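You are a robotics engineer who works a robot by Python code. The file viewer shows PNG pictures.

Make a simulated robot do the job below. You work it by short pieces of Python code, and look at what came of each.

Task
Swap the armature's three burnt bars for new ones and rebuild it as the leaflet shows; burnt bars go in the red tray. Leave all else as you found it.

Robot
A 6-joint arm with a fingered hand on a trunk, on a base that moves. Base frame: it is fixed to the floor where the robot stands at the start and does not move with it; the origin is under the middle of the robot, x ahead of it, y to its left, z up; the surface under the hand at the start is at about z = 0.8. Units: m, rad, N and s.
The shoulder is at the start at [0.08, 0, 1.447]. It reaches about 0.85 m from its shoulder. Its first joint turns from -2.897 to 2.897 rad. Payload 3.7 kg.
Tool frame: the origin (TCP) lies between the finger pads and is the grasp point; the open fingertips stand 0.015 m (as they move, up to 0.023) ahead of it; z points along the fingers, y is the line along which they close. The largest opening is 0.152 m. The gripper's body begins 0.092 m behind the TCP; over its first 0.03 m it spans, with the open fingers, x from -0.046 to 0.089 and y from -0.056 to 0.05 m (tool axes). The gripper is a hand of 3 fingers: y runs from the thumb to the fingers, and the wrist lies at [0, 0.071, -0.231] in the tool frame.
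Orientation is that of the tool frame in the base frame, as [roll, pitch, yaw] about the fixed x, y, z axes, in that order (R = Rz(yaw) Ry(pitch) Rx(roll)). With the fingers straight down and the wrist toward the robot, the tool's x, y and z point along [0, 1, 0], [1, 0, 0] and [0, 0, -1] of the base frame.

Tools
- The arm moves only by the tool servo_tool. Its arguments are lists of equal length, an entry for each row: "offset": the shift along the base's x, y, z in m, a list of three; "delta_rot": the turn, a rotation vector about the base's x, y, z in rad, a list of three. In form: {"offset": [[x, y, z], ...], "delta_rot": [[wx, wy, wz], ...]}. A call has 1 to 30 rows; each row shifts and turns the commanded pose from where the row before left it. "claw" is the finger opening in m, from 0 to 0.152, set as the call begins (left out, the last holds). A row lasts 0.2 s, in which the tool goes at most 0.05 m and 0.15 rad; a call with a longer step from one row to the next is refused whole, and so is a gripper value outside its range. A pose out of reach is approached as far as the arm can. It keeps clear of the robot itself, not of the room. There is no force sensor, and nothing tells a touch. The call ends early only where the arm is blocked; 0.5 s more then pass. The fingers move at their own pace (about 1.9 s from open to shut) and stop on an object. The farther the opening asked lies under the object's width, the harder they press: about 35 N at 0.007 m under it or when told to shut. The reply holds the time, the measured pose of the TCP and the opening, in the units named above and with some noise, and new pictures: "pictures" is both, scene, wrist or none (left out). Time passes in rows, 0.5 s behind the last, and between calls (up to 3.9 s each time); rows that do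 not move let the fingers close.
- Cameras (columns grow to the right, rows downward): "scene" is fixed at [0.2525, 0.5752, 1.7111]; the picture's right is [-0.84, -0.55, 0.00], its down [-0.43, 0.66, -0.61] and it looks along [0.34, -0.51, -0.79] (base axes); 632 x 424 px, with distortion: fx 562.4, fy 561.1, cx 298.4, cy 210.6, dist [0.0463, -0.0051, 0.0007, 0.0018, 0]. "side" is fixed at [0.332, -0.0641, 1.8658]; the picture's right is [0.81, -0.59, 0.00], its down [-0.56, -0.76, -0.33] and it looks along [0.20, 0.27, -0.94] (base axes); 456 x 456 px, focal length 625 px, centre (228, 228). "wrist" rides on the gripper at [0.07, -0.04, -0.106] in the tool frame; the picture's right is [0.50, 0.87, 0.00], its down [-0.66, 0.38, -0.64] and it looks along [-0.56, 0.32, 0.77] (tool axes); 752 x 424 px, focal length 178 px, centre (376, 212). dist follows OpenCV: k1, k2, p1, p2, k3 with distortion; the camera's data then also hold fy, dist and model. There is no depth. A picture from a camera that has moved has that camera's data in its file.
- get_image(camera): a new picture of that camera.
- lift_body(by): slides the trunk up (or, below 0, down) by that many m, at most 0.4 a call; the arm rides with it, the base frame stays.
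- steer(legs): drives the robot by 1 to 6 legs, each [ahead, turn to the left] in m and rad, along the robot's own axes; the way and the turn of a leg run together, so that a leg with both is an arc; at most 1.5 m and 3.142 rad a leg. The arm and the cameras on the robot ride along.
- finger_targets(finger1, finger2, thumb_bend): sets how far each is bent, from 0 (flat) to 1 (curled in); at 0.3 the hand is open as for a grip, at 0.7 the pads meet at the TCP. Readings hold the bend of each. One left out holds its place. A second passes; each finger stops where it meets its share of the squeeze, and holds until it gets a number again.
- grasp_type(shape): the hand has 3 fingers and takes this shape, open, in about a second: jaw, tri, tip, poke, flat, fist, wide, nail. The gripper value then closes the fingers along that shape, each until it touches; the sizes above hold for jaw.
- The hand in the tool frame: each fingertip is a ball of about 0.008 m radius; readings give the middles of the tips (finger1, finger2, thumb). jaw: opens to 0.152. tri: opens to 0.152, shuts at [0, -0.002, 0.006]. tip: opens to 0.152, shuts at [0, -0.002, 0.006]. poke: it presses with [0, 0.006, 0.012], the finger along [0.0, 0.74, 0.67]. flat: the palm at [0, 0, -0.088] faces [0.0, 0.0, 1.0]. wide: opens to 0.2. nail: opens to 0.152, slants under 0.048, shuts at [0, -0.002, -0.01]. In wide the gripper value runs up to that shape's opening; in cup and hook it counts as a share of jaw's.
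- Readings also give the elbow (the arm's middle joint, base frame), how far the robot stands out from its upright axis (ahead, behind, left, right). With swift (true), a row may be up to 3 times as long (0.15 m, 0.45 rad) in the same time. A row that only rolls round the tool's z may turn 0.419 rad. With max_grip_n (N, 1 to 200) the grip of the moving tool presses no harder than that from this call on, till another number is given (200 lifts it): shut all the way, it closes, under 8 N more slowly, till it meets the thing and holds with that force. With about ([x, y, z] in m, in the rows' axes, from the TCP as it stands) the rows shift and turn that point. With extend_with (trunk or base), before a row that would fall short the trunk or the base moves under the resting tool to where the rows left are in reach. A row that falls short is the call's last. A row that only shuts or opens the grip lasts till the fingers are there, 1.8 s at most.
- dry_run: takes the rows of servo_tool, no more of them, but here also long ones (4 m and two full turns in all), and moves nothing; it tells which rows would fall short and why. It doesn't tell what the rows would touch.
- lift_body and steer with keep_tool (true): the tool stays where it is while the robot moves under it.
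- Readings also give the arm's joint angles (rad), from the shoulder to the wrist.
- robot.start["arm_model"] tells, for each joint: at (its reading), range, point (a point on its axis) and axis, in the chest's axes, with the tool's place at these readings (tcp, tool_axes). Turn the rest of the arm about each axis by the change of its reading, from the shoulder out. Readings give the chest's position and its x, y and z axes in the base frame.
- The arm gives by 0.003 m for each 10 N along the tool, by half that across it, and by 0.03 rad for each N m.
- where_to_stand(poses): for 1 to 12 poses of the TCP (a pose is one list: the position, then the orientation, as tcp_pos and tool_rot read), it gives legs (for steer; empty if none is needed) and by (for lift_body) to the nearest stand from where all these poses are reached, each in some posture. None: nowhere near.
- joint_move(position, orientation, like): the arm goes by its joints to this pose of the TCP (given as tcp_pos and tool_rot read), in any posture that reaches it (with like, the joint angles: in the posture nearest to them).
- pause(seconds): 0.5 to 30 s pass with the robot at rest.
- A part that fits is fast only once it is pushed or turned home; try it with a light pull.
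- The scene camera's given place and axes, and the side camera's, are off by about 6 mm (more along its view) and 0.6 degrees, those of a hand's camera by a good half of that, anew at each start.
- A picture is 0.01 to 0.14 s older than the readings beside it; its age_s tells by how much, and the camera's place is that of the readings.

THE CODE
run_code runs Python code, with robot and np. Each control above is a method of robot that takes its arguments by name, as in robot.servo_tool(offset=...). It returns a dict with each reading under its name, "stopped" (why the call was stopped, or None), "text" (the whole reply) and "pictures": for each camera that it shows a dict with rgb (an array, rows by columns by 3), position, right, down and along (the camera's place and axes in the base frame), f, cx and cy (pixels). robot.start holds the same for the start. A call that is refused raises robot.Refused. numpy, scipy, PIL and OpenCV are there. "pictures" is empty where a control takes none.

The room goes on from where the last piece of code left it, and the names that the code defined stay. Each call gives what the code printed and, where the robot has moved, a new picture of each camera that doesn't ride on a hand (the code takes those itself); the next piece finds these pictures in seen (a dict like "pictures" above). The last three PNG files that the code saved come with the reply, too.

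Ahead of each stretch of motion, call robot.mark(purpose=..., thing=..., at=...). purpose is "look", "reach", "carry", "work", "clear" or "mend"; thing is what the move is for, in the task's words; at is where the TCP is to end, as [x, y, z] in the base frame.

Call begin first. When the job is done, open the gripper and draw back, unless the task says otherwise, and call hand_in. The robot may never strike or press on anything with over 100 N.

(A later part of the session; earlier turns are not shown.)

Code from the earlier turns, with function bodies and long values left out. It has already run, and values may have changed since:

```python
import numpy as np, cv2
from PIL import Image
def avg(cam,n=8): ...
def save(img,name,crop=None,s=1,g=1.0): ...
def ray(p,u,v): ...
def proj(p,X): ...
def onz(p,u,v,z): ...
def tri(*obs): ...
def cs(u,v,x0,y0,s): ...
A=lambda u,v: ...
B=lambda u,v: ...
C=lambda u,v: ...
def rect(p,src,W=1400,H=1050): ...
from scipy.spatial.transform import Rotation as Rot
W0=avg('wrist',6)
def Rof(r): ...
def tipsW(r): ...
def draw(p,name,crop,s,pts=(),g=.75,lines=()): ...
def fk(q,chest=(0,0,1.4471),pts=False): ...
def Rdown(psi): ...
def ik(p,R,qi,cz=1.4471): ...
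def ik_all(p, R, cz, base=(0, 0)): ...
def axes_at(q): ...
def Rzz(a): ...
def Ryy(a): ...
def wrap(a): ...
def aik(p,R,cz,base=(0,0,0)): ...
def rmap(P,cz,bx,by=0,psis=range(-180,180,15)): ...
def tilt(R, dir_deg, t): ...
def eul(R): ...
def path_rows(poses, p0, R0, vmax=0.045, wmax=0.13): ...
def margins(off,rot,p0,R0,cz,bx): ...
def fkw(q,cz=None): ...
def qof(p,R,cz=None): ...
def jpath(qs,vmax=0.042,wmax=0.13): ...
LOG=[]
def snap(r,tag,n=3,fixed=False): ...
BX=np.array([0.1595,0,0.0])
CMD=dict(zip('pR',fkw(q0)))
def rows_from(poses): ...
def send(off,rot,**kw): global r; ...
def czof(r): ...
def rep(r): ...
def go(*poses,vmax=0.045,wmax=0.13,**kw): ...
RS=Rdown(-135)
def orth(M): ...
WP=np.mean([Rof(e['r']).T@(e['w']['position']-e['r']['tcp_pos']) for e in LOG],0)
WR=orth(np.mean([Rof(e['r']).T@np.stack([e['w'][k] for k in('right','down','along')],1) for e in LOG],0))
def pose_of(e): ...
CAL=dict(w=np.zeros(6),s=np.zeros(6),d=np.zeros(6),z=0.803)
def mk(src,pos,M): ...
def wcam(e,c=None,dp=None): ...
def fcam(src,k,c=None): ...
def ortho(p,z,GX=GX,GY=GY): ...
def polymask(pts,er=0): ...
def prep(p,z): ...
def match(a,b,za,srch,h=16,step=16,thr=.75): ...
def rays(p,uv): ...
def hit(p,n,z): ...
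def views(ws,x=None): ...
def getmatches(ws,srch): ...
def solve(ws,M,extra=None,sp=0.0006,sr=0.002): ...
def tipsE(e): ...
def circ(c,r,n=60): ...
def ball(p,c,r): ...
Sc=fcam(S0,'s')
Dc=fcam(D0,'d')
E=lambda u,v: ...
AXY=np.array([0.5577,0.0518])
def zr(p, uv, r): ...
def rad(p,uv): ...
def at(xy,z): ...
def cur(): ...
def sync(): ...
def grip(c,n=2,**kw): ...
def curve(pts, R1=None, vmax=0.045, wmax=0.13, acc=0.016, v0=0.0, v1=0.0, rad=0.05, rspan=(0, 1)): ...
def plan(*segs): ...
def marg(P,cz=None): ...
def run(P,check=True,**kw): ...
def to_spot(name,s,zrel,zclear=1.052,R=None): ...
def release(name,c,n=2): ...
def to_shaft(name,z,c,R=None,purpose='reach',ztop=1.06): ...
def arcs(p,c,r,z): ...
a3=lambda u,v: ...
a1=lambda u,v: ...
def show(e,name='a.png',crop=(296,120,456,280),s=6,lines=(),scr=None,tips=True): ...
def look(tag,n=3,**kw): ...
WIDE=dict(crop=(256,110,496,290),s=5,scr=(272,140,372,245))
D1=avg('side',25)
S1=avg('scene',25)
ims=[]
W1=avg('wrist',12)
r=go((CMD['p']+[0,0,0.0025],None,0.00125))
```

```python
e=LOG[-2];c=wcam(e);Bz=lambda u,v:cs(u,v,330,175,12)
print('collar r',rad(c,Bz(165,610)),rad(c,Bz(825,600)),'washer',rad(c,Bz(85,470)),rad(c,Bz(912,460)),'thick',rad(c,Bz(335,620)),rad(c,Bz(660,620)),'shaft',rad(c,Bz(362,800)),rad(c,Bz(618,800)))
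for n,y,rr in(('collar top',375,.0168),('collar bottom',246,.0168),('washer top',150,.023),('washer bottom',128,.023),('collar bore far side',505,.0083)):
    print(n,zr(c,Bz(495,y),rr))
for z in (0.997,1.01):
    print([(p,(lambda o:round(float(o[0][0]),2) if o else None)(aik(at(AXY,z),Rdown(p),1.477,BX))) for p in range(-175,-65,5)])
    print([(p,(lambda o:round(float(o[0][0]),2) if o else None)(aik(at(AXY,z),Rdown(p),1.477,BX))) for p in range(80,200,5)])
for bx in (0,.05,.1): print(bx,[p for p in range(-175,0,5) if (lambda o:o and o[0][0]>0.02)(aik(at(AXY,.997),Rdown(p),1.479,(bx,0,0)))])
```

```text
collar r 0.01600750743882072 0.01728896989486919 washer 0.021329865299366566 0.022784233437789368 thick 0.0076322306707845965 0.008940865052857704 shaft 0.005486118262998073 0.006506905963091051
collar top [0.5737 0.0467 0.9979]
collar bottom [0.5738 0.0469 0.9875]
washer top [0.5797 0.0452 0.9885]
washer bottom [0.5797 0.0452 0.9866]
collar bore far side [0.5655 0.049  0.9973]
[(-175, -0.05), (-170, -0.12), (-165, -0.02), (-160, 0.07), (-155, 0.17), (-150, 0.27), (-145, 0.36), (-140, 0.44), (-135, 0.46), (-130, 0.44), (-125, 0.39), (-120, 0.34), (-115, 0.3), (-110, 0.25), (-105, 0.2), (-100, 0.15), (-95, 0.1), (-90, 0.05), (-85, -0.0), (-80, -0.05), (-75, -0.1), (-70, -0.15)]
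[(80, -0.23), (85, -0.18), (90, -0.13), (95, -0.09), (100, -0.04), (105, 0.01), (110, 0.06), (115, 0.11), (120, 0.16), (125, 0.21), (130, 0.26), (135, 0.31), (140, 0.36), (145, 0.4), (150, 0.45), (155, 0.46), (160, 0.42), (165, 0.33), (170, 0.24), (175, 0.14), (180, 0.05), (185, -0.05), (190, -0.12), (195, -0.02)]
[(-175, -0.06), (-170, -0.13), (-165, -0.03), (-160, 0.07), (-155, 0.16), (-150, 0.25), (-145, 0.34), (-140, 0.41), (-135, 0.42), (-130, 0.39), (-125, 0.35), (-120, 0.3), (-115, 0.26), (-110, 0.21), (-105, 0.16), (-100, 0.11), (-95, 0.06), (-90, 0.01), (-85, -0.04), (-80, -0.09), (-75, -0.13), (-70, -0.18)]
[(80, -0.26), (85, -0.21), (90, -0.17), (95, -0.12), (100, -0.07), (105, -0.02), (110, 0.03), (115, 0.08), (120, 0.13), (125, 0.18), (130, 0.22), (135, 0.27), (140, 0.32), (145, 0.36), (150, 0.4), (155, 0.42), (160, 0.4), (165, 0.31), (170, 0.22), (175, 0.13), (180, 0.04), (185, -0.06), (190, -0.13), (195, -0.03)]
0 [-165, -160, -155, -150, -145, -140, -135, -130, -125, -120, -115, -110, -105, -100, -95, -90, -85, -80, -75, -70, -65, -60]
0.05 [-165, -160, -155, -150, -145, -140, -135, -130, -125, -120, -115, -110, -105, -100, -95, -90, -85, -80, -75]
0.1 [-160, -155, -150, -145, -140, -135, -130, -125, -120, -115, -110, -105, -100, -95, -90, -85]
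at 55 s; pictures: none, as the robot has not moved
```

```python
robot.mark(purpose='reach',thing='knurled brass nut',at=[0.5577,0.0518,0.997])
P=[(at(AXY,0.971),RS),(at(AXY,0.971),RS)]
keep=dict(CMD);CMD['p']=at(AXY,0.971);P+=curve([at(AXY,0.9972)],Rdown(-160),vmax=.012);CMD.update(keep)
r=run(P,claw=0.1)
r=grip(0.0,1,max_grip_n=15);print(r['fingertips'])
e=look('nut_grip',lines=[circ(at(AXY,.9955),.0166)])
```

```text
t 56.5 cmd [0.5577 0.0518 0.9972] read [0.5591 0.0509 0.9958] fk [0.5581 0.0511 0.9967] dR [ 0.0022 -0.0047 -0.0021] open 0.0999 bend [0.44, 0.44, 0.44] cz 1.477
t 59.4 cmd [0.5577 0.0518 0.9972] read [0.5605 0.0528 0.9996] fk [0.5592 0.0516 0.9987] dR [ 0.003  -0.0082  0.0022] open 0.0249 bend [0.62, 0.61, 0.64] cz 1.477
[[0.0196, 0.0119, 0.0072], [-0.0217, 0.0116, 0.007], [0.0001, -0.0215, 0.0072]]
at 59 s; pictures: scene, side, a.png
```

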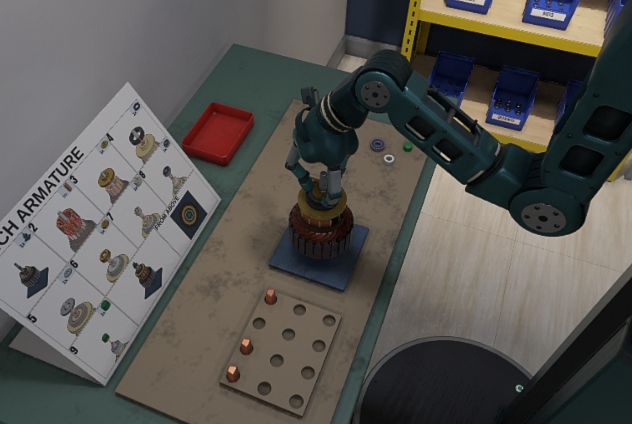

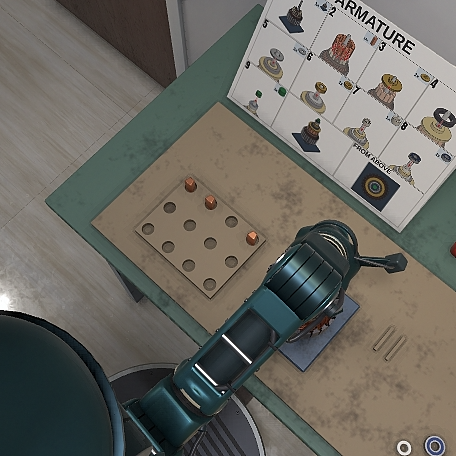

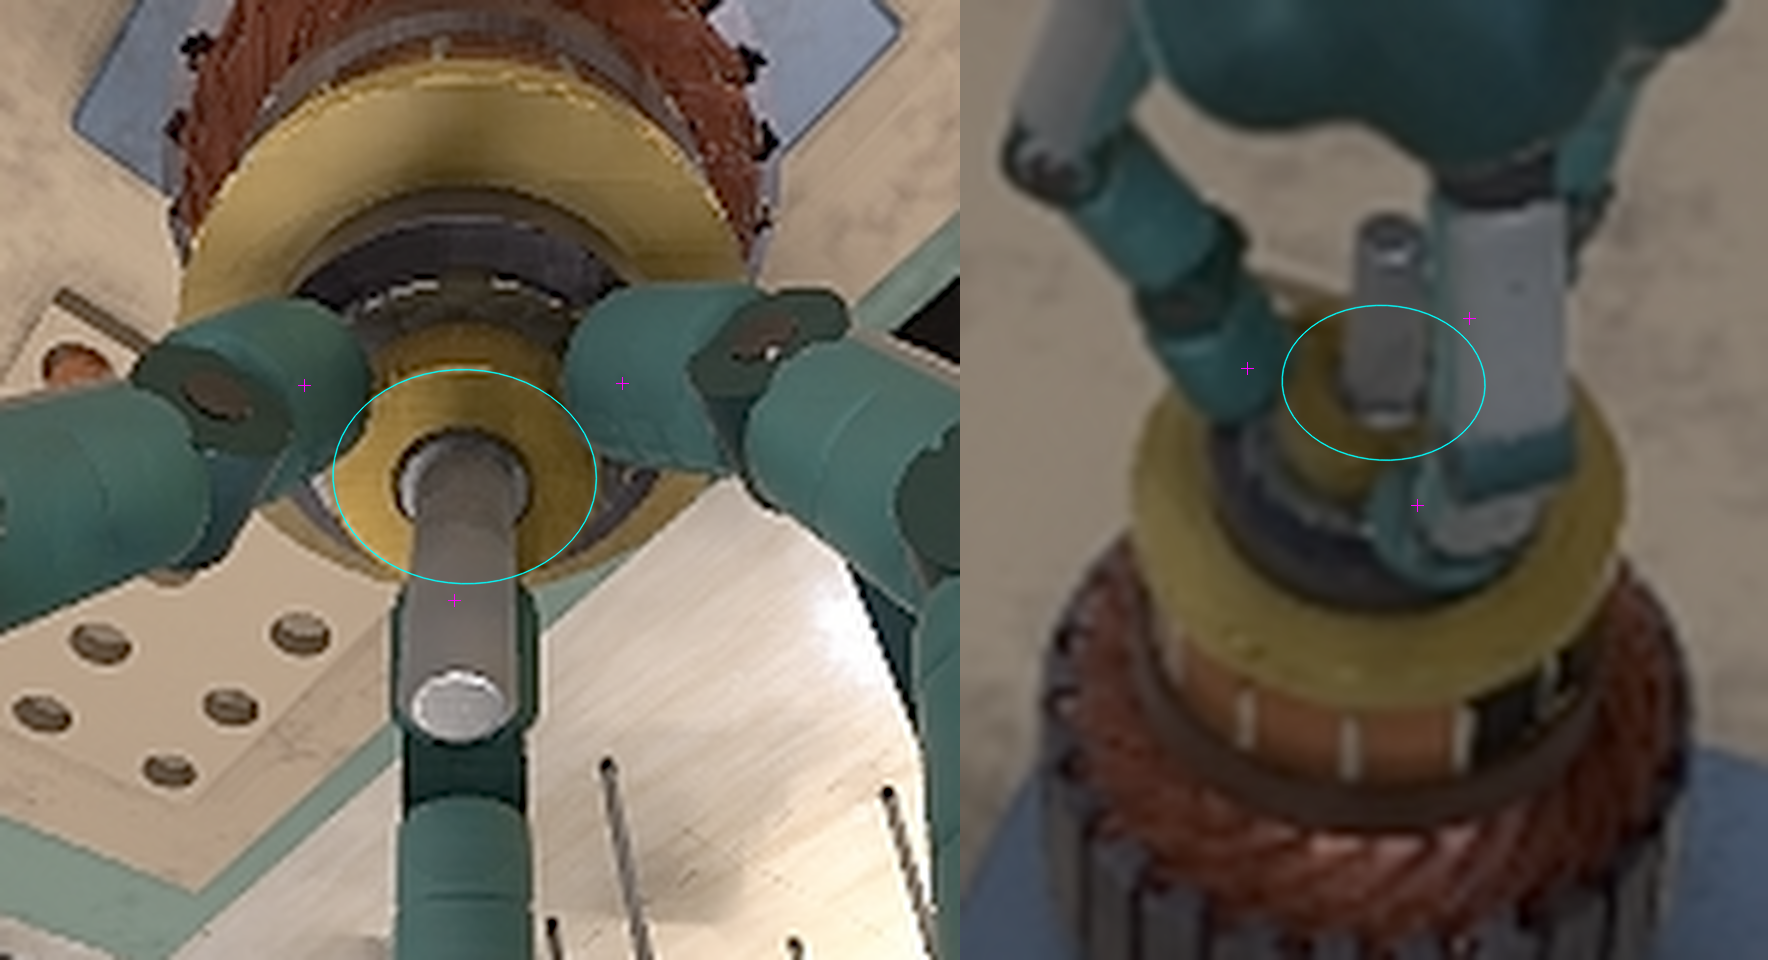

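```python
robot.mark(purpose='work',thing='knurled brass nut',at=[0.5577,0.0518,0.998])
r=go((at(AXY,0.9978),Rdown(-140)),wmax=0.09);print(r['fingertips'])
e=look('nut_t1',lines=[circ(at(AXY,.9955),.0166)])
```

```text
t 60.6 cmd [0.5577 0.0518 0.9978] read [0.561  0.0529 0.9994] fk [0.5588 0.0518 0.9985] dR [ 0.0021 -0.0101 -0.0049] open 0.0232 bend [0.65, 0.64, 0.65] cz 1.477
[[0.0152, 0.0091, 0.0054], [-0.0176, 0.011, 0.0049], [-0.0003, -0.0168, 0.0067]]
at 61 s; pictures: scene, side, a.png
```

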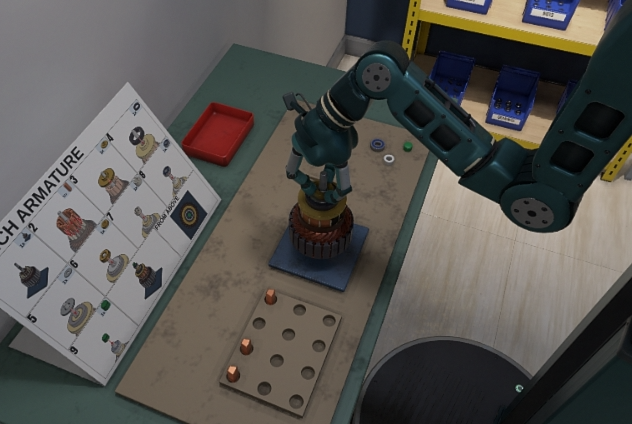

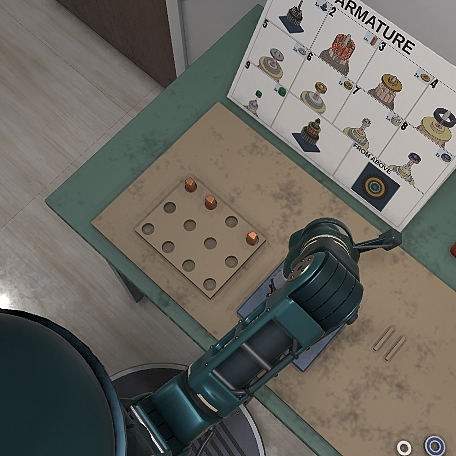

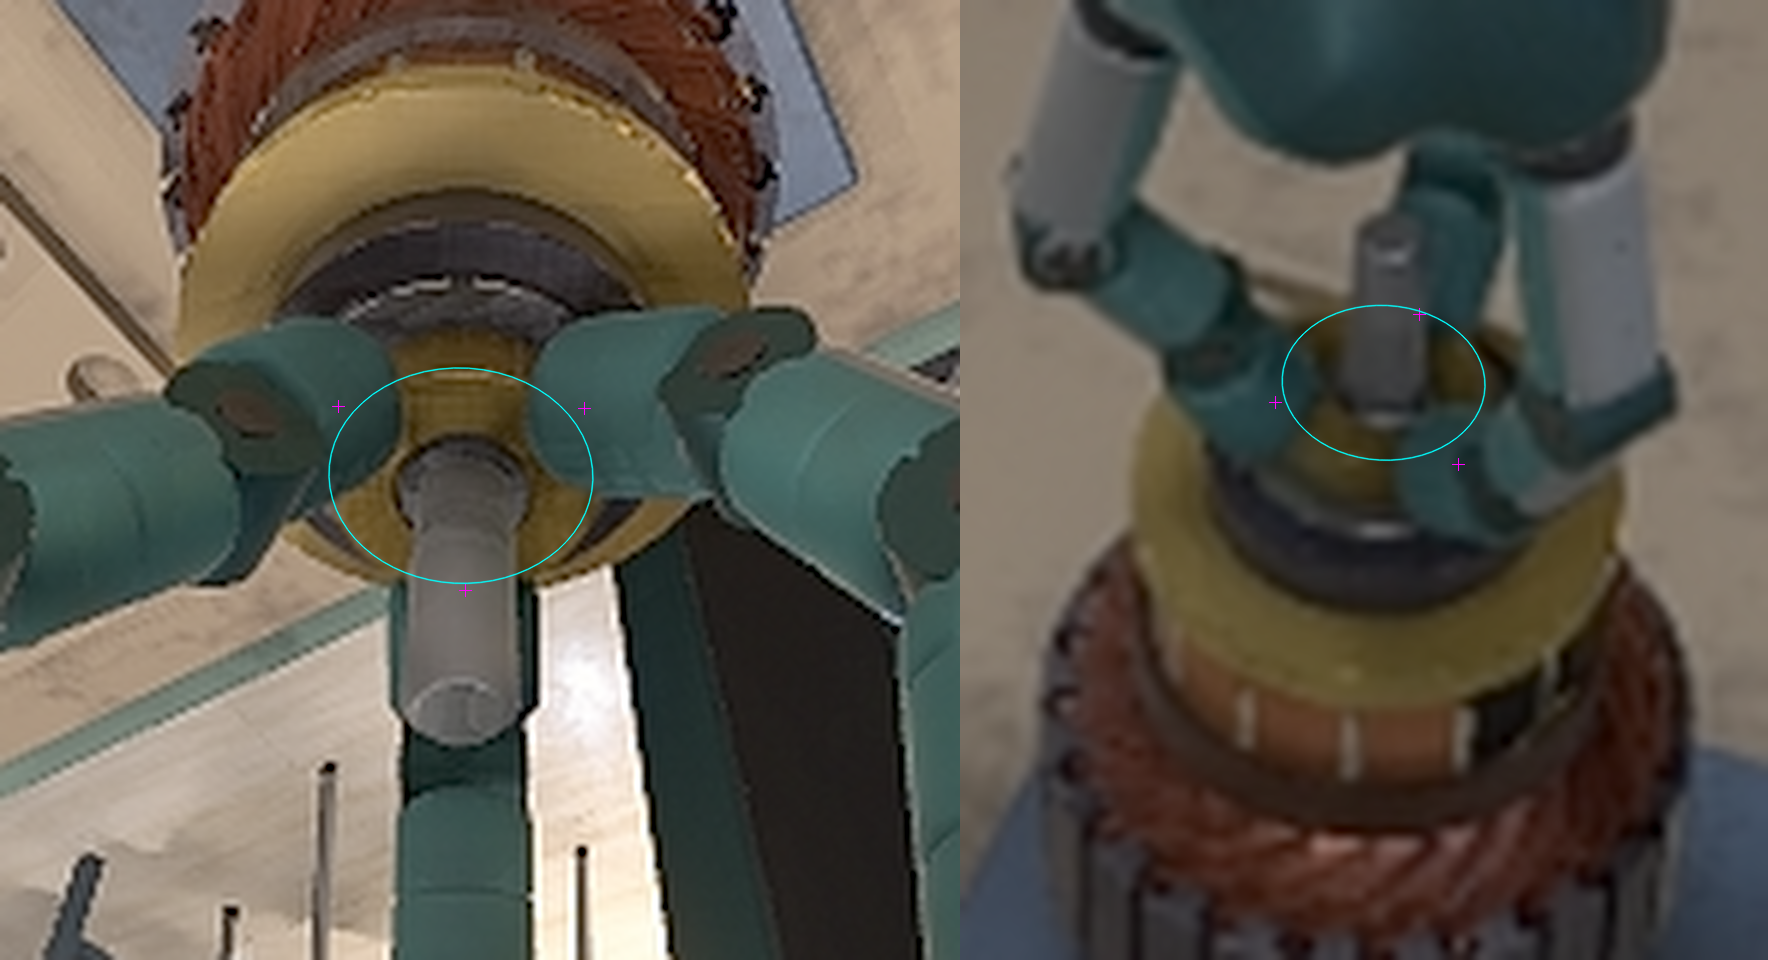

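```python
ims=[]
for e in (LOG[-2],LOG[-1]):
    c=wcam(e);ims.append(draw(c,None,(326,160,426,240),9,tipsE(e),lines=[]))
Image.fromarray(np.hstack(ims)).save('a.png')
ims=[]
for e in (LOG[-2],LOG[-1]):
    c=fcam(e['s'],'s');ims.append(draw(c,None,(292,160,352,220),15,tipsE(e),g=.55))
Image.fromarray(np.hstack(ims)).save('b.png')
print(r['text'])
```

```text
clock: 60.6
tcp_pos: [0.561, 0.0529, 0.9994]
tool_rot: [-3.133, -0.005, -0.877]
opening: 0.0232
shape: jaw
bend: [0.65, 0.64, 0.65]
fingertips: [[0.0152, 0.0091, 0.0054], [-0.0176, 0.011, 0.0049], [-0.0003, -0.0168, 0.0067]]
joint angles: [-0.023, -0.056, 0.0, 2.124, 0.414, -1.484, 2.559]
elbow: [0.256, -0.0026, 1.1379]
joints allow a turn about the tool's z of: [0.349, -0.873]
trunk travel left (down, up): [-0.838, 0.002]
robot x, y, heading: [0.1567, -0.001, 0.002]
stands out: [0.503, 0.268, 0.304, 0.304]
chest position: [0.1612, 0.0011, 1.4779]
chest axes: [[1.0, 0.0, -0.0003], [0.0, 1.0, -0.0005], [0.0003, 0.0005, 1.0]]
at 61 s; pictures: a.png, b.png
```

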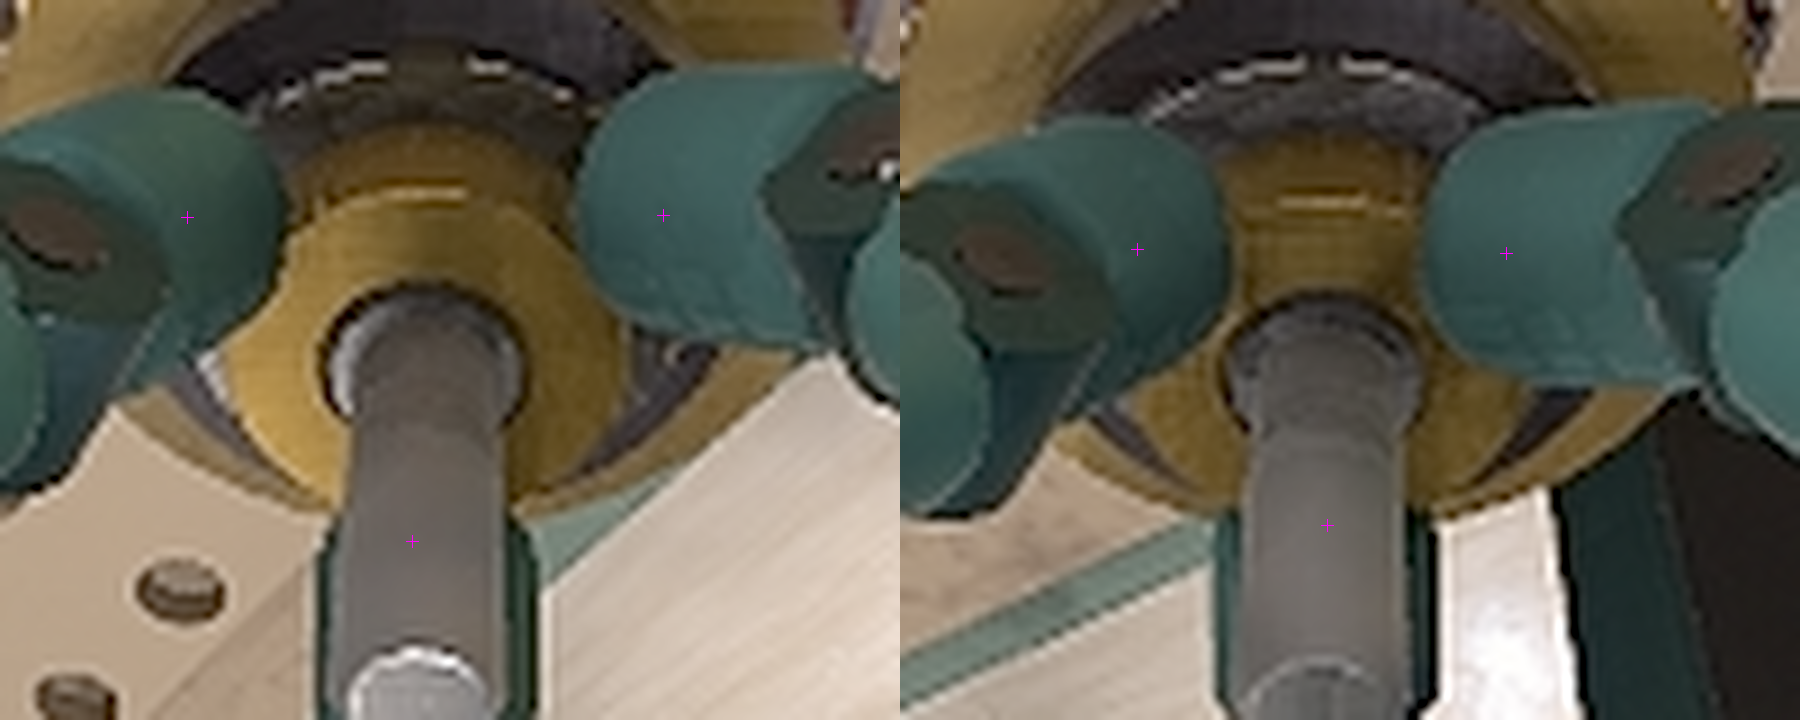

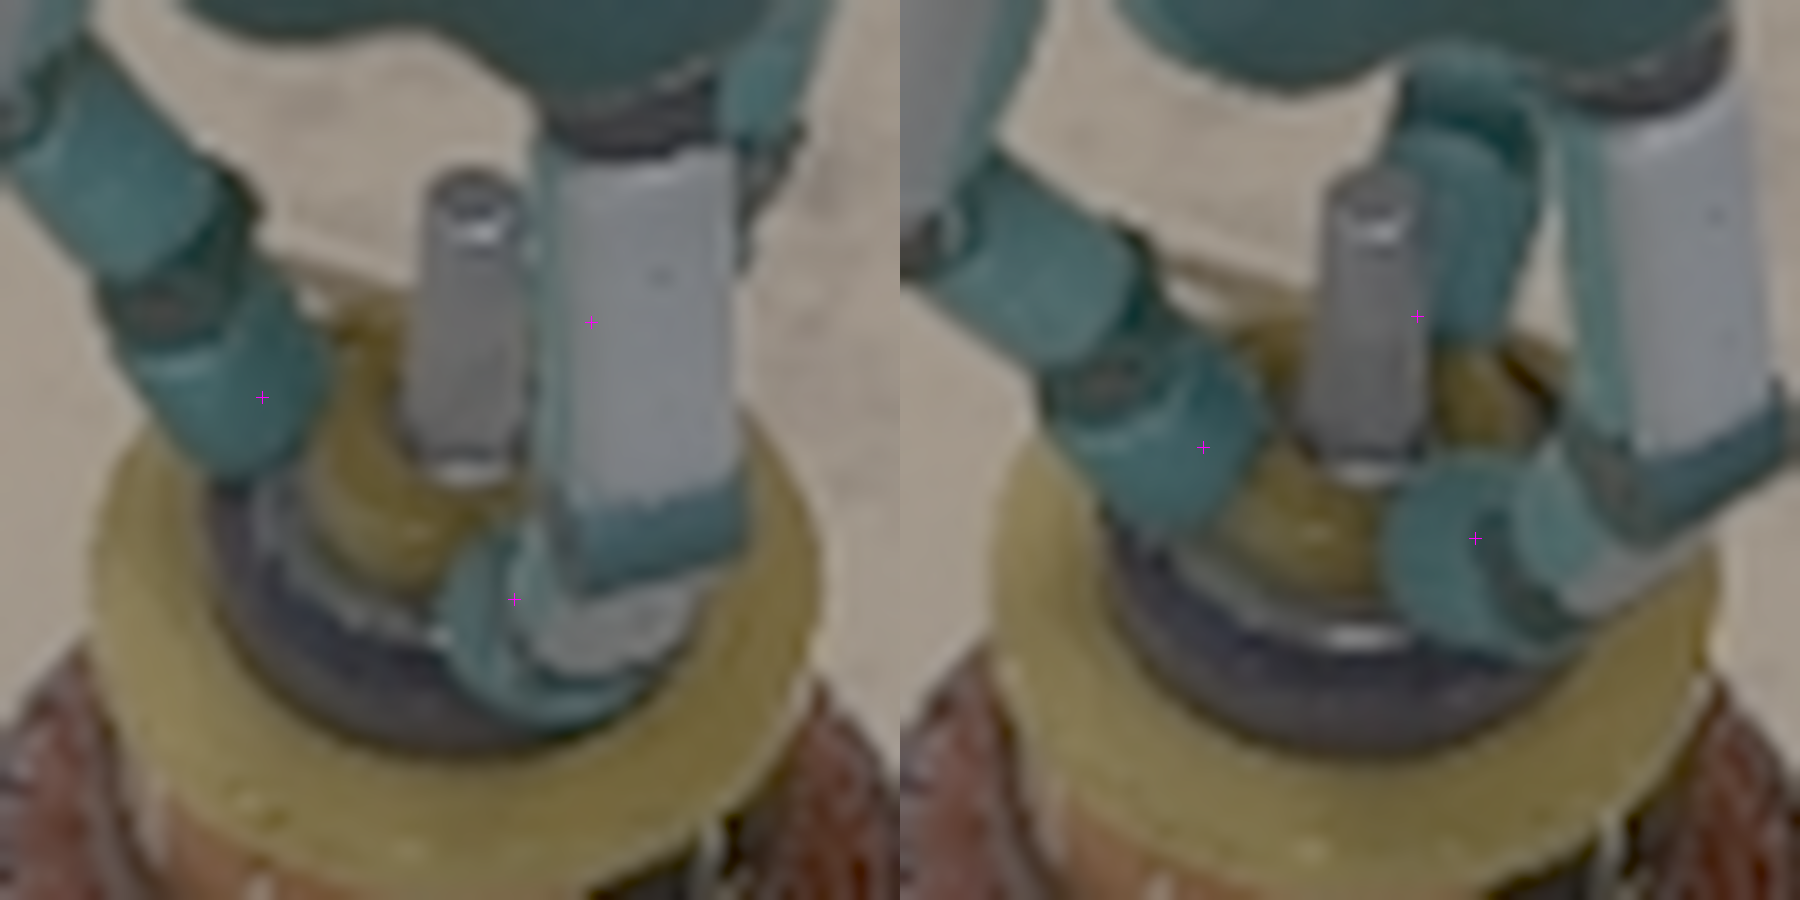

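```python
robot.mark(purpose='reach',thing='knurled brass nut',at=[0.5577,0.0518,0.992])
r=robot.grasp_type(shape='nail');rep(r);print(r['fingertips'])
r=go((at(AXY,0.9978),Rdown(-160)),(at(AXY,0.9978),None),(at(AXY,0.9978),None),(at(AXY,0.9978),None),wmax=0.06,claw=0.043,max_grip_n=15);print(r['fingertips'])
e=look('nail1',lines=[circ(at(AXY,.9955),.0166)])
```

```text
t 61.5 cmd [0.5577 0.0518 0.9978] read [0.5598 0.0515 0.998 ] fk [0.5582 0.0511 0.997 ] dR [ 0.0007 -0.0058 -0.003 ] open 0.1405 bend [0.33, 0.33, 0.33] cz 1.477
[[0.0685, 0.0386, 0.0081], [-0.0678, 0.0391, 0.0093], [0.0007, -0.0814, 0.0077]]
t 64.1 cmd [0.5577 0.0518 0.9978] read [0.5596 0.0522 0.9976] fk [0.5579 0.0514 0.9969] dR [-0.0002 -0.0008  0.0047] open 0.046 bend [0.66, 0.65, 0.5] cz 1.477
[[0.0227, 0.0141, -0.0116], [-0.0234, 0.0138, -0.0116], [-0.0004, -0.0326, -0.0042]]
at 64 s; pictures: scene, side, a.png
```

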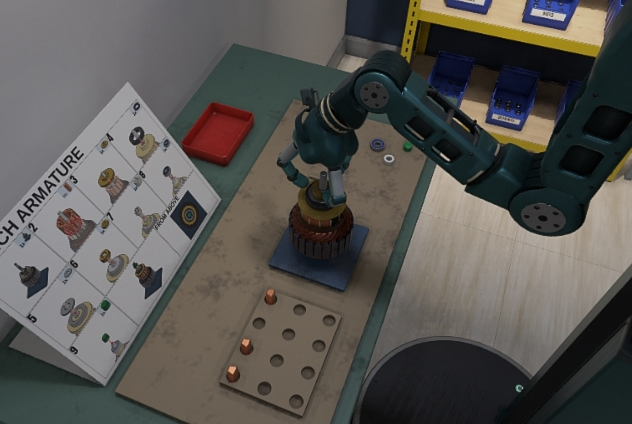

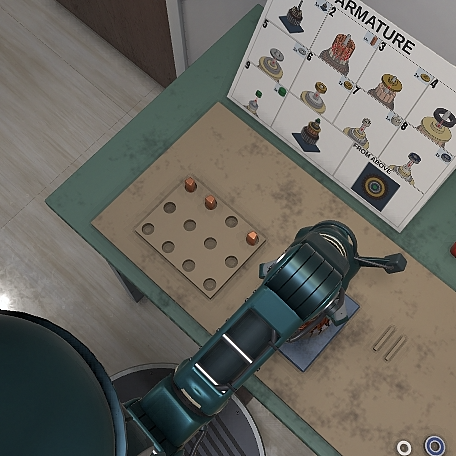

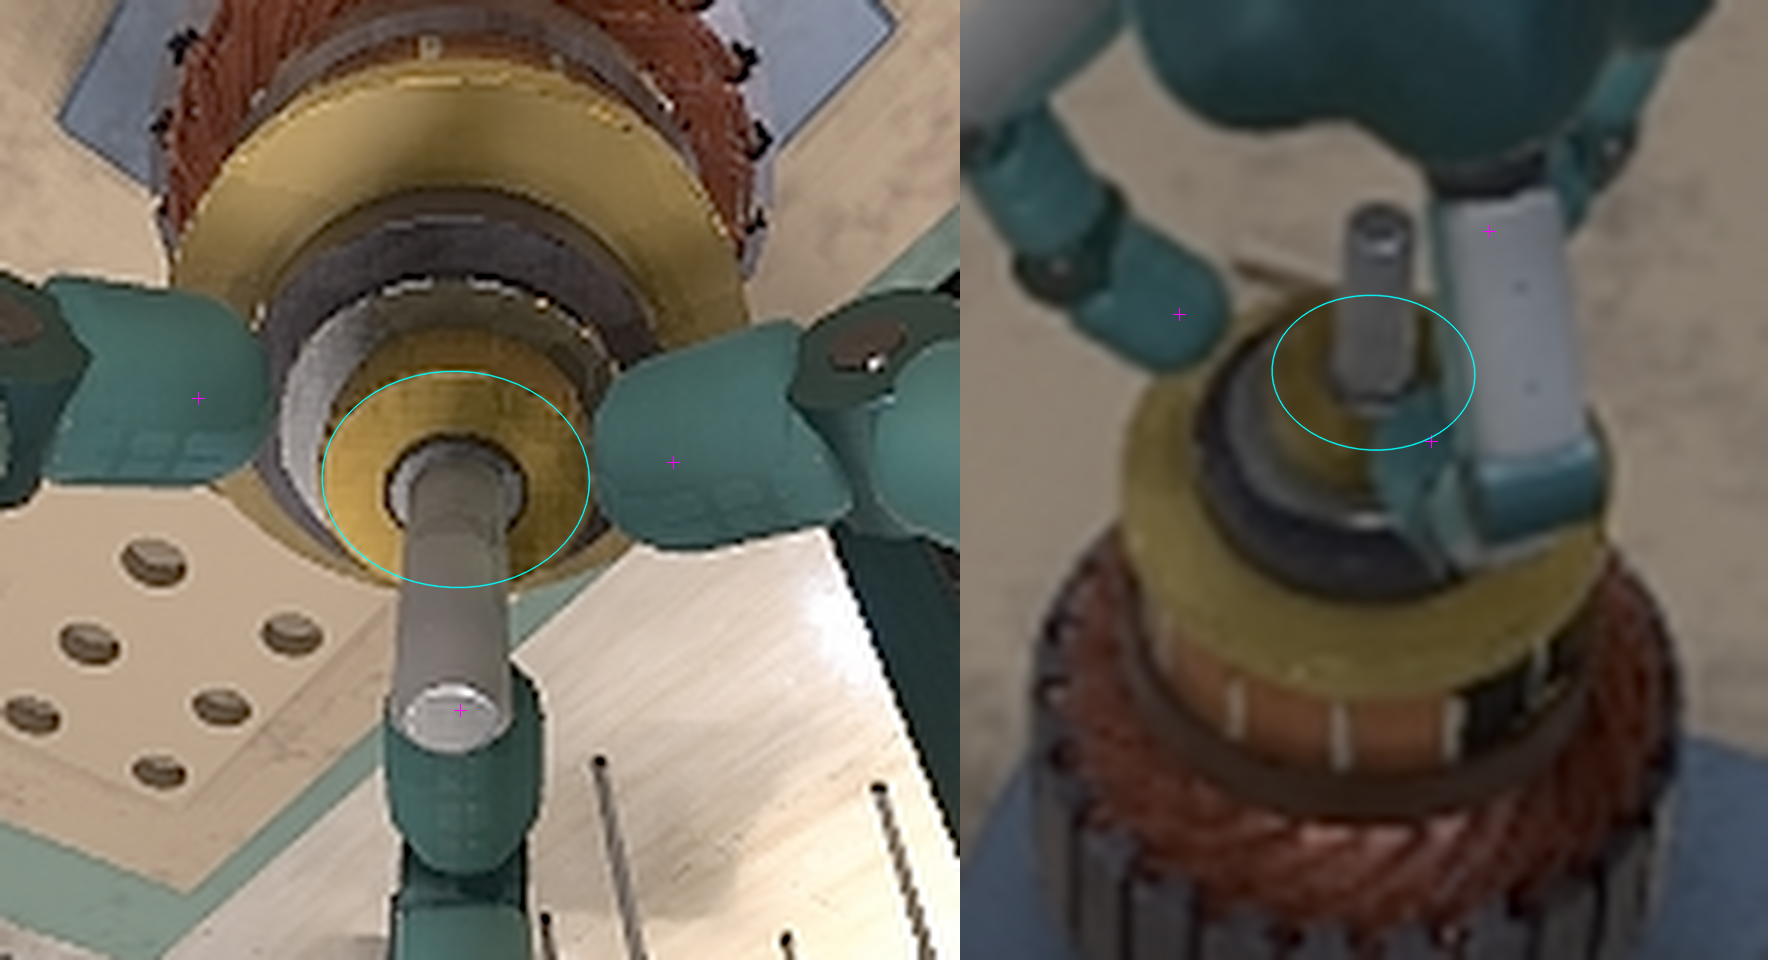

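```python
e=snap(r,'nail1b',6,fixed=True);print(robot.get_image(camera='wrist')['text'])
draw(wcam(e),'a.png',(176,110,576,350),4,tipsE(e))
draw(fcam(e['s'],'s'),'b.png',(275,125,365,215),12,tipsE(e),g=.6)
```

```text
taken
at 64 s; pictures: a.png, b.png
```

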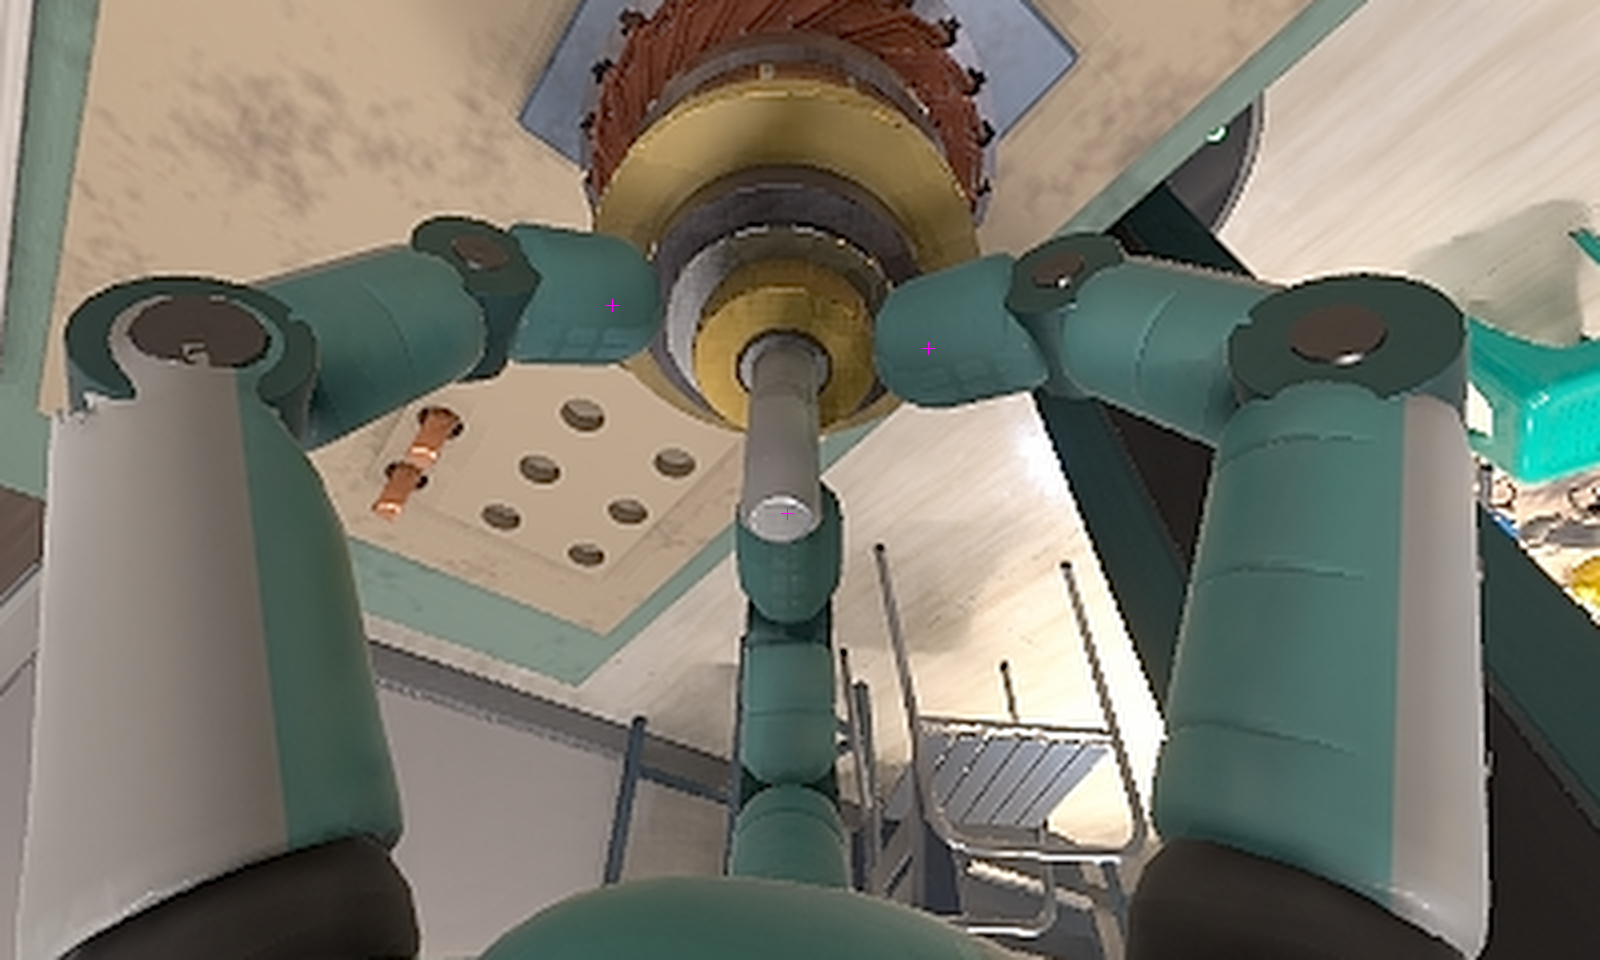

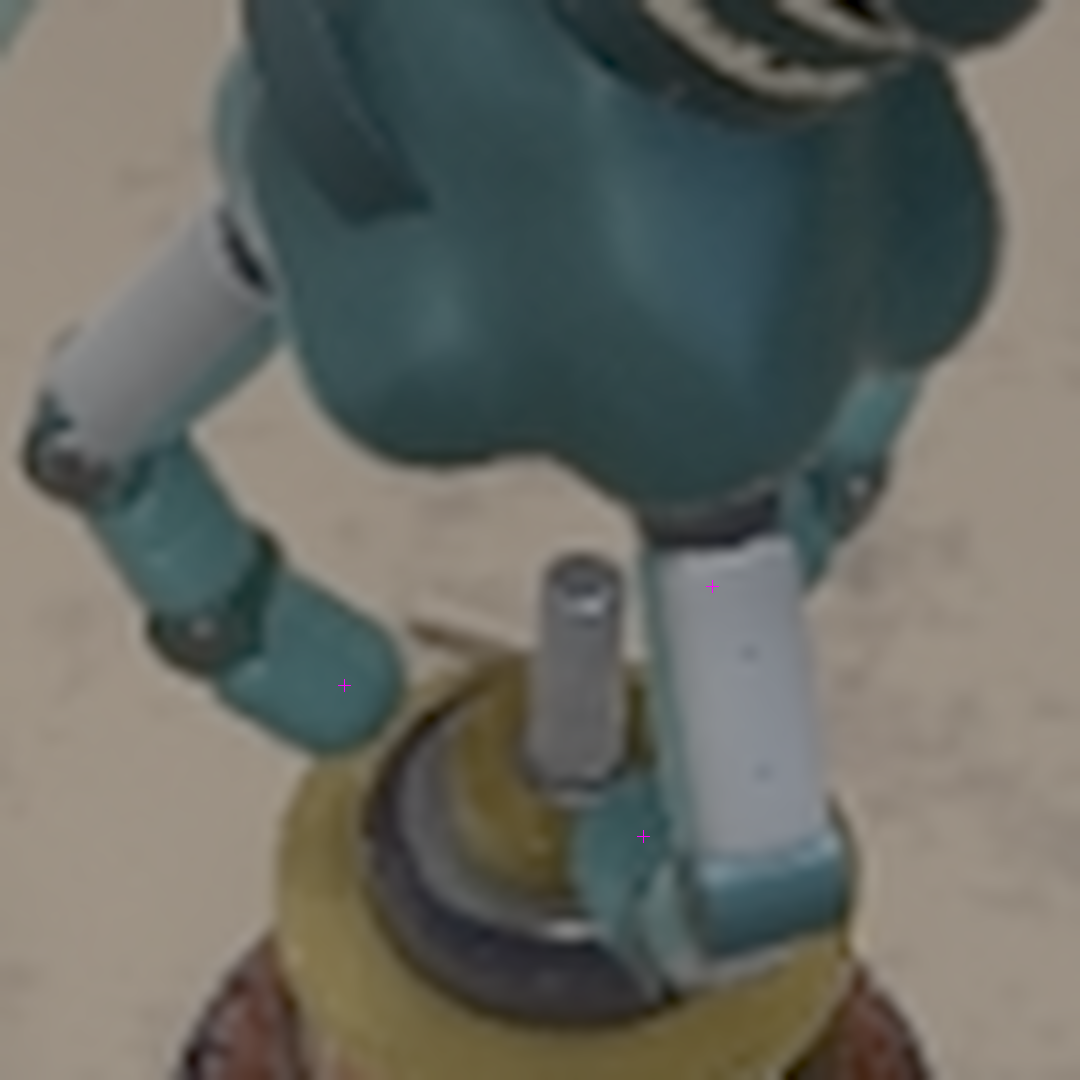

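```python
TC=mk(W0,WP+CAL['w'][:3],Rot.from_rotvec(CAL['w'][3:]).as_matrix()@WR)   # wrist camera in the tool frame
def fplane(uv,f,w):
    rdir={'t':np.array([0,-1,0.]),'1':np.array([.866,.5,0])}[f];n={'t':np.array([1,0,0.]),'1':np.array([.5,-.866,0])}[f]
    o,d=ray(TC,*uv);X=o+d*(w-o@n)/(d@n);return np.array([X@rdir,X[2]])
Z4=lambda u,v:cs(u,v,176,110,4);Z6=lambda u,v:cs(u,v,296,120,6);Z2=lambda u,v:cs(u,v,0,0,2)
for n,f,dip,pip,tip in [('open','t',Z2(468,294),Z2(431,384),(.0835,.006)),('jaw50','t',E(130,553),Z2(500,388),(.0335,.006)),('nail t','t',Z4(478,252),Z4(198,328),(.0326,-.004)),('nail 1','1',Z4(1057,268),Z4(1338,332),(.027,-.0116)),('nut_grip','t',Z6(213,398),None,(.0215,.007)),('nut_t1','t',Z6(245,412),None,(.0168,.0067)),('bear','t',Z6(203,392),None,(.0224,.0057)),('sp','t',Z6(260,417),None,(.0166,.0066)),('cap','t',Z6(270,425),None,(.014,.0045))]:
    d=fplane(dip,f,.0095);v=np.array(tip)-d
    print(n,'dip',d,'pip',fplane(pip,f,.0115) if pip else None,'len',np.linalg.norm(v).round(4),'slant',np.degrees(np.arctan2(-v[0],v[1])).round())
```

```text
open dip [ 0.0798 -0.0213] pip [ 0.0682 -0.0535] len 0.0276 slant -8.0
jaw50 dip [ 0.0418 -0.0178] pip [ 0.0597 -0.0485] len 0.0252 slant 19.0
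nail t dip [ 0.0515 -0.0201] pip [ 0.0661 -0.0519] len 0.0248 slant 50.0
nail 1 dip [ 0.0482 -0.0214] pip [ 0.0659 -0.0524] len 0.0234 slant 65.0
nut_grip dip [ 0.0319 -0.0175] pip None len 0.0266 slant 23.0
nut_t1 dip [ 0.0286 -0.0174] pip None len 0.0268 slant 26.0
bear dip [ 0.033  -0.0172] pip None len 0.0253 slant 25.0
sp dip [ 0.0271 -0.0171] pip None len 0.0259 slant 24.0
cap dip [ 0.026  -0.0176] pip None len 0.0252 slant 28.0
at 64 s; pictures: none, as the robot has not moved
```

```python
def Rxx(a): a=np.radians(a);c,s=np.cos(a),np.sin(a);return np.array([[1,0,0],[0,c,-s],[0,s,c]])
GN=np.array([0,-0.0035,-0.0085])
def npose(xy,z,psi,a=7,g=None):
    R=Rdown(psi)@Rxx(a);return at(xy,z)-R@(GN if g is None else g),R
p,R=npose(AXY,0.9938,-158);print(p,marg([npose(AXY,0.994,ps) for ps in range(-165,-70,5)]))
r=run(plan(dict(pts=[p],R1=R,vmax=.005)));print(tipsW(r))
e=look('nail2',name='a.png',lines=[circ(at(AXY,.9955),.0166)]);print(tipsE(e))
r=grip(0.0,1,max_grip_n=10);print(r['fingertips'])
e=look('nail3',name='b.png',lines=[circ(at(AXY,.9955),.0166)]);T=tipsE(e);print(T,np.hypot(*(T[:,:2]-AXY).T))
```

```text
[0.5554 0.0509 0.9849] [0.01, 0.13, 0.25, 0.36, 0.43, 0.45, 0.47, 0.49, 0.48, 0.42, 0.36, 0.3, 0.24, 0.18, 0.13, 0.07, 0.02, -0.04, -0.09]
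t 65.1 cmd [0.5554 0.0509 0.9849] read [0.5565 0.0496 0.9847] fk [0.5553 0.0505 0.9837] dR [0.0019 0.0037 0.0004] open 0.0418 bend [0.63, 0.63, 0.5] cz 1.477
[[0.5517 0.0189 0.9926]
 [0.532  0.0673 0.9926]
 [0.5829 0.0602 0.9983]]
[[0.5505 0.0197 0.9916]
 [0.5307 0.0681 0.9916]
 [0.5817 0.0611 0.9973]]
t 66.7 cmd [0.5554 0.0509 0.9849] read [0.556  0.0496 0.9845] fk [0.5557 0.0506 0.9843] dR [ 0.0031  0.0001 -0.001 ] open 0.0289 bend [0.7, 0.69, 0.52] cz 1.477
[[0.0169, 0.0105, -0.0106], [-0.0195, 0.0115, -0.0099], [-0.0001, -0.0251, -0.0098]]
[[0.5511 0.0305 0.9935]
 [0.5367 0.0639 0.9928]
 [0.5777 0.0595 0.9972]] [0.0223 0.0242 0.0214]
at 67 s; pictures: scene, side, a.png, b.png
```

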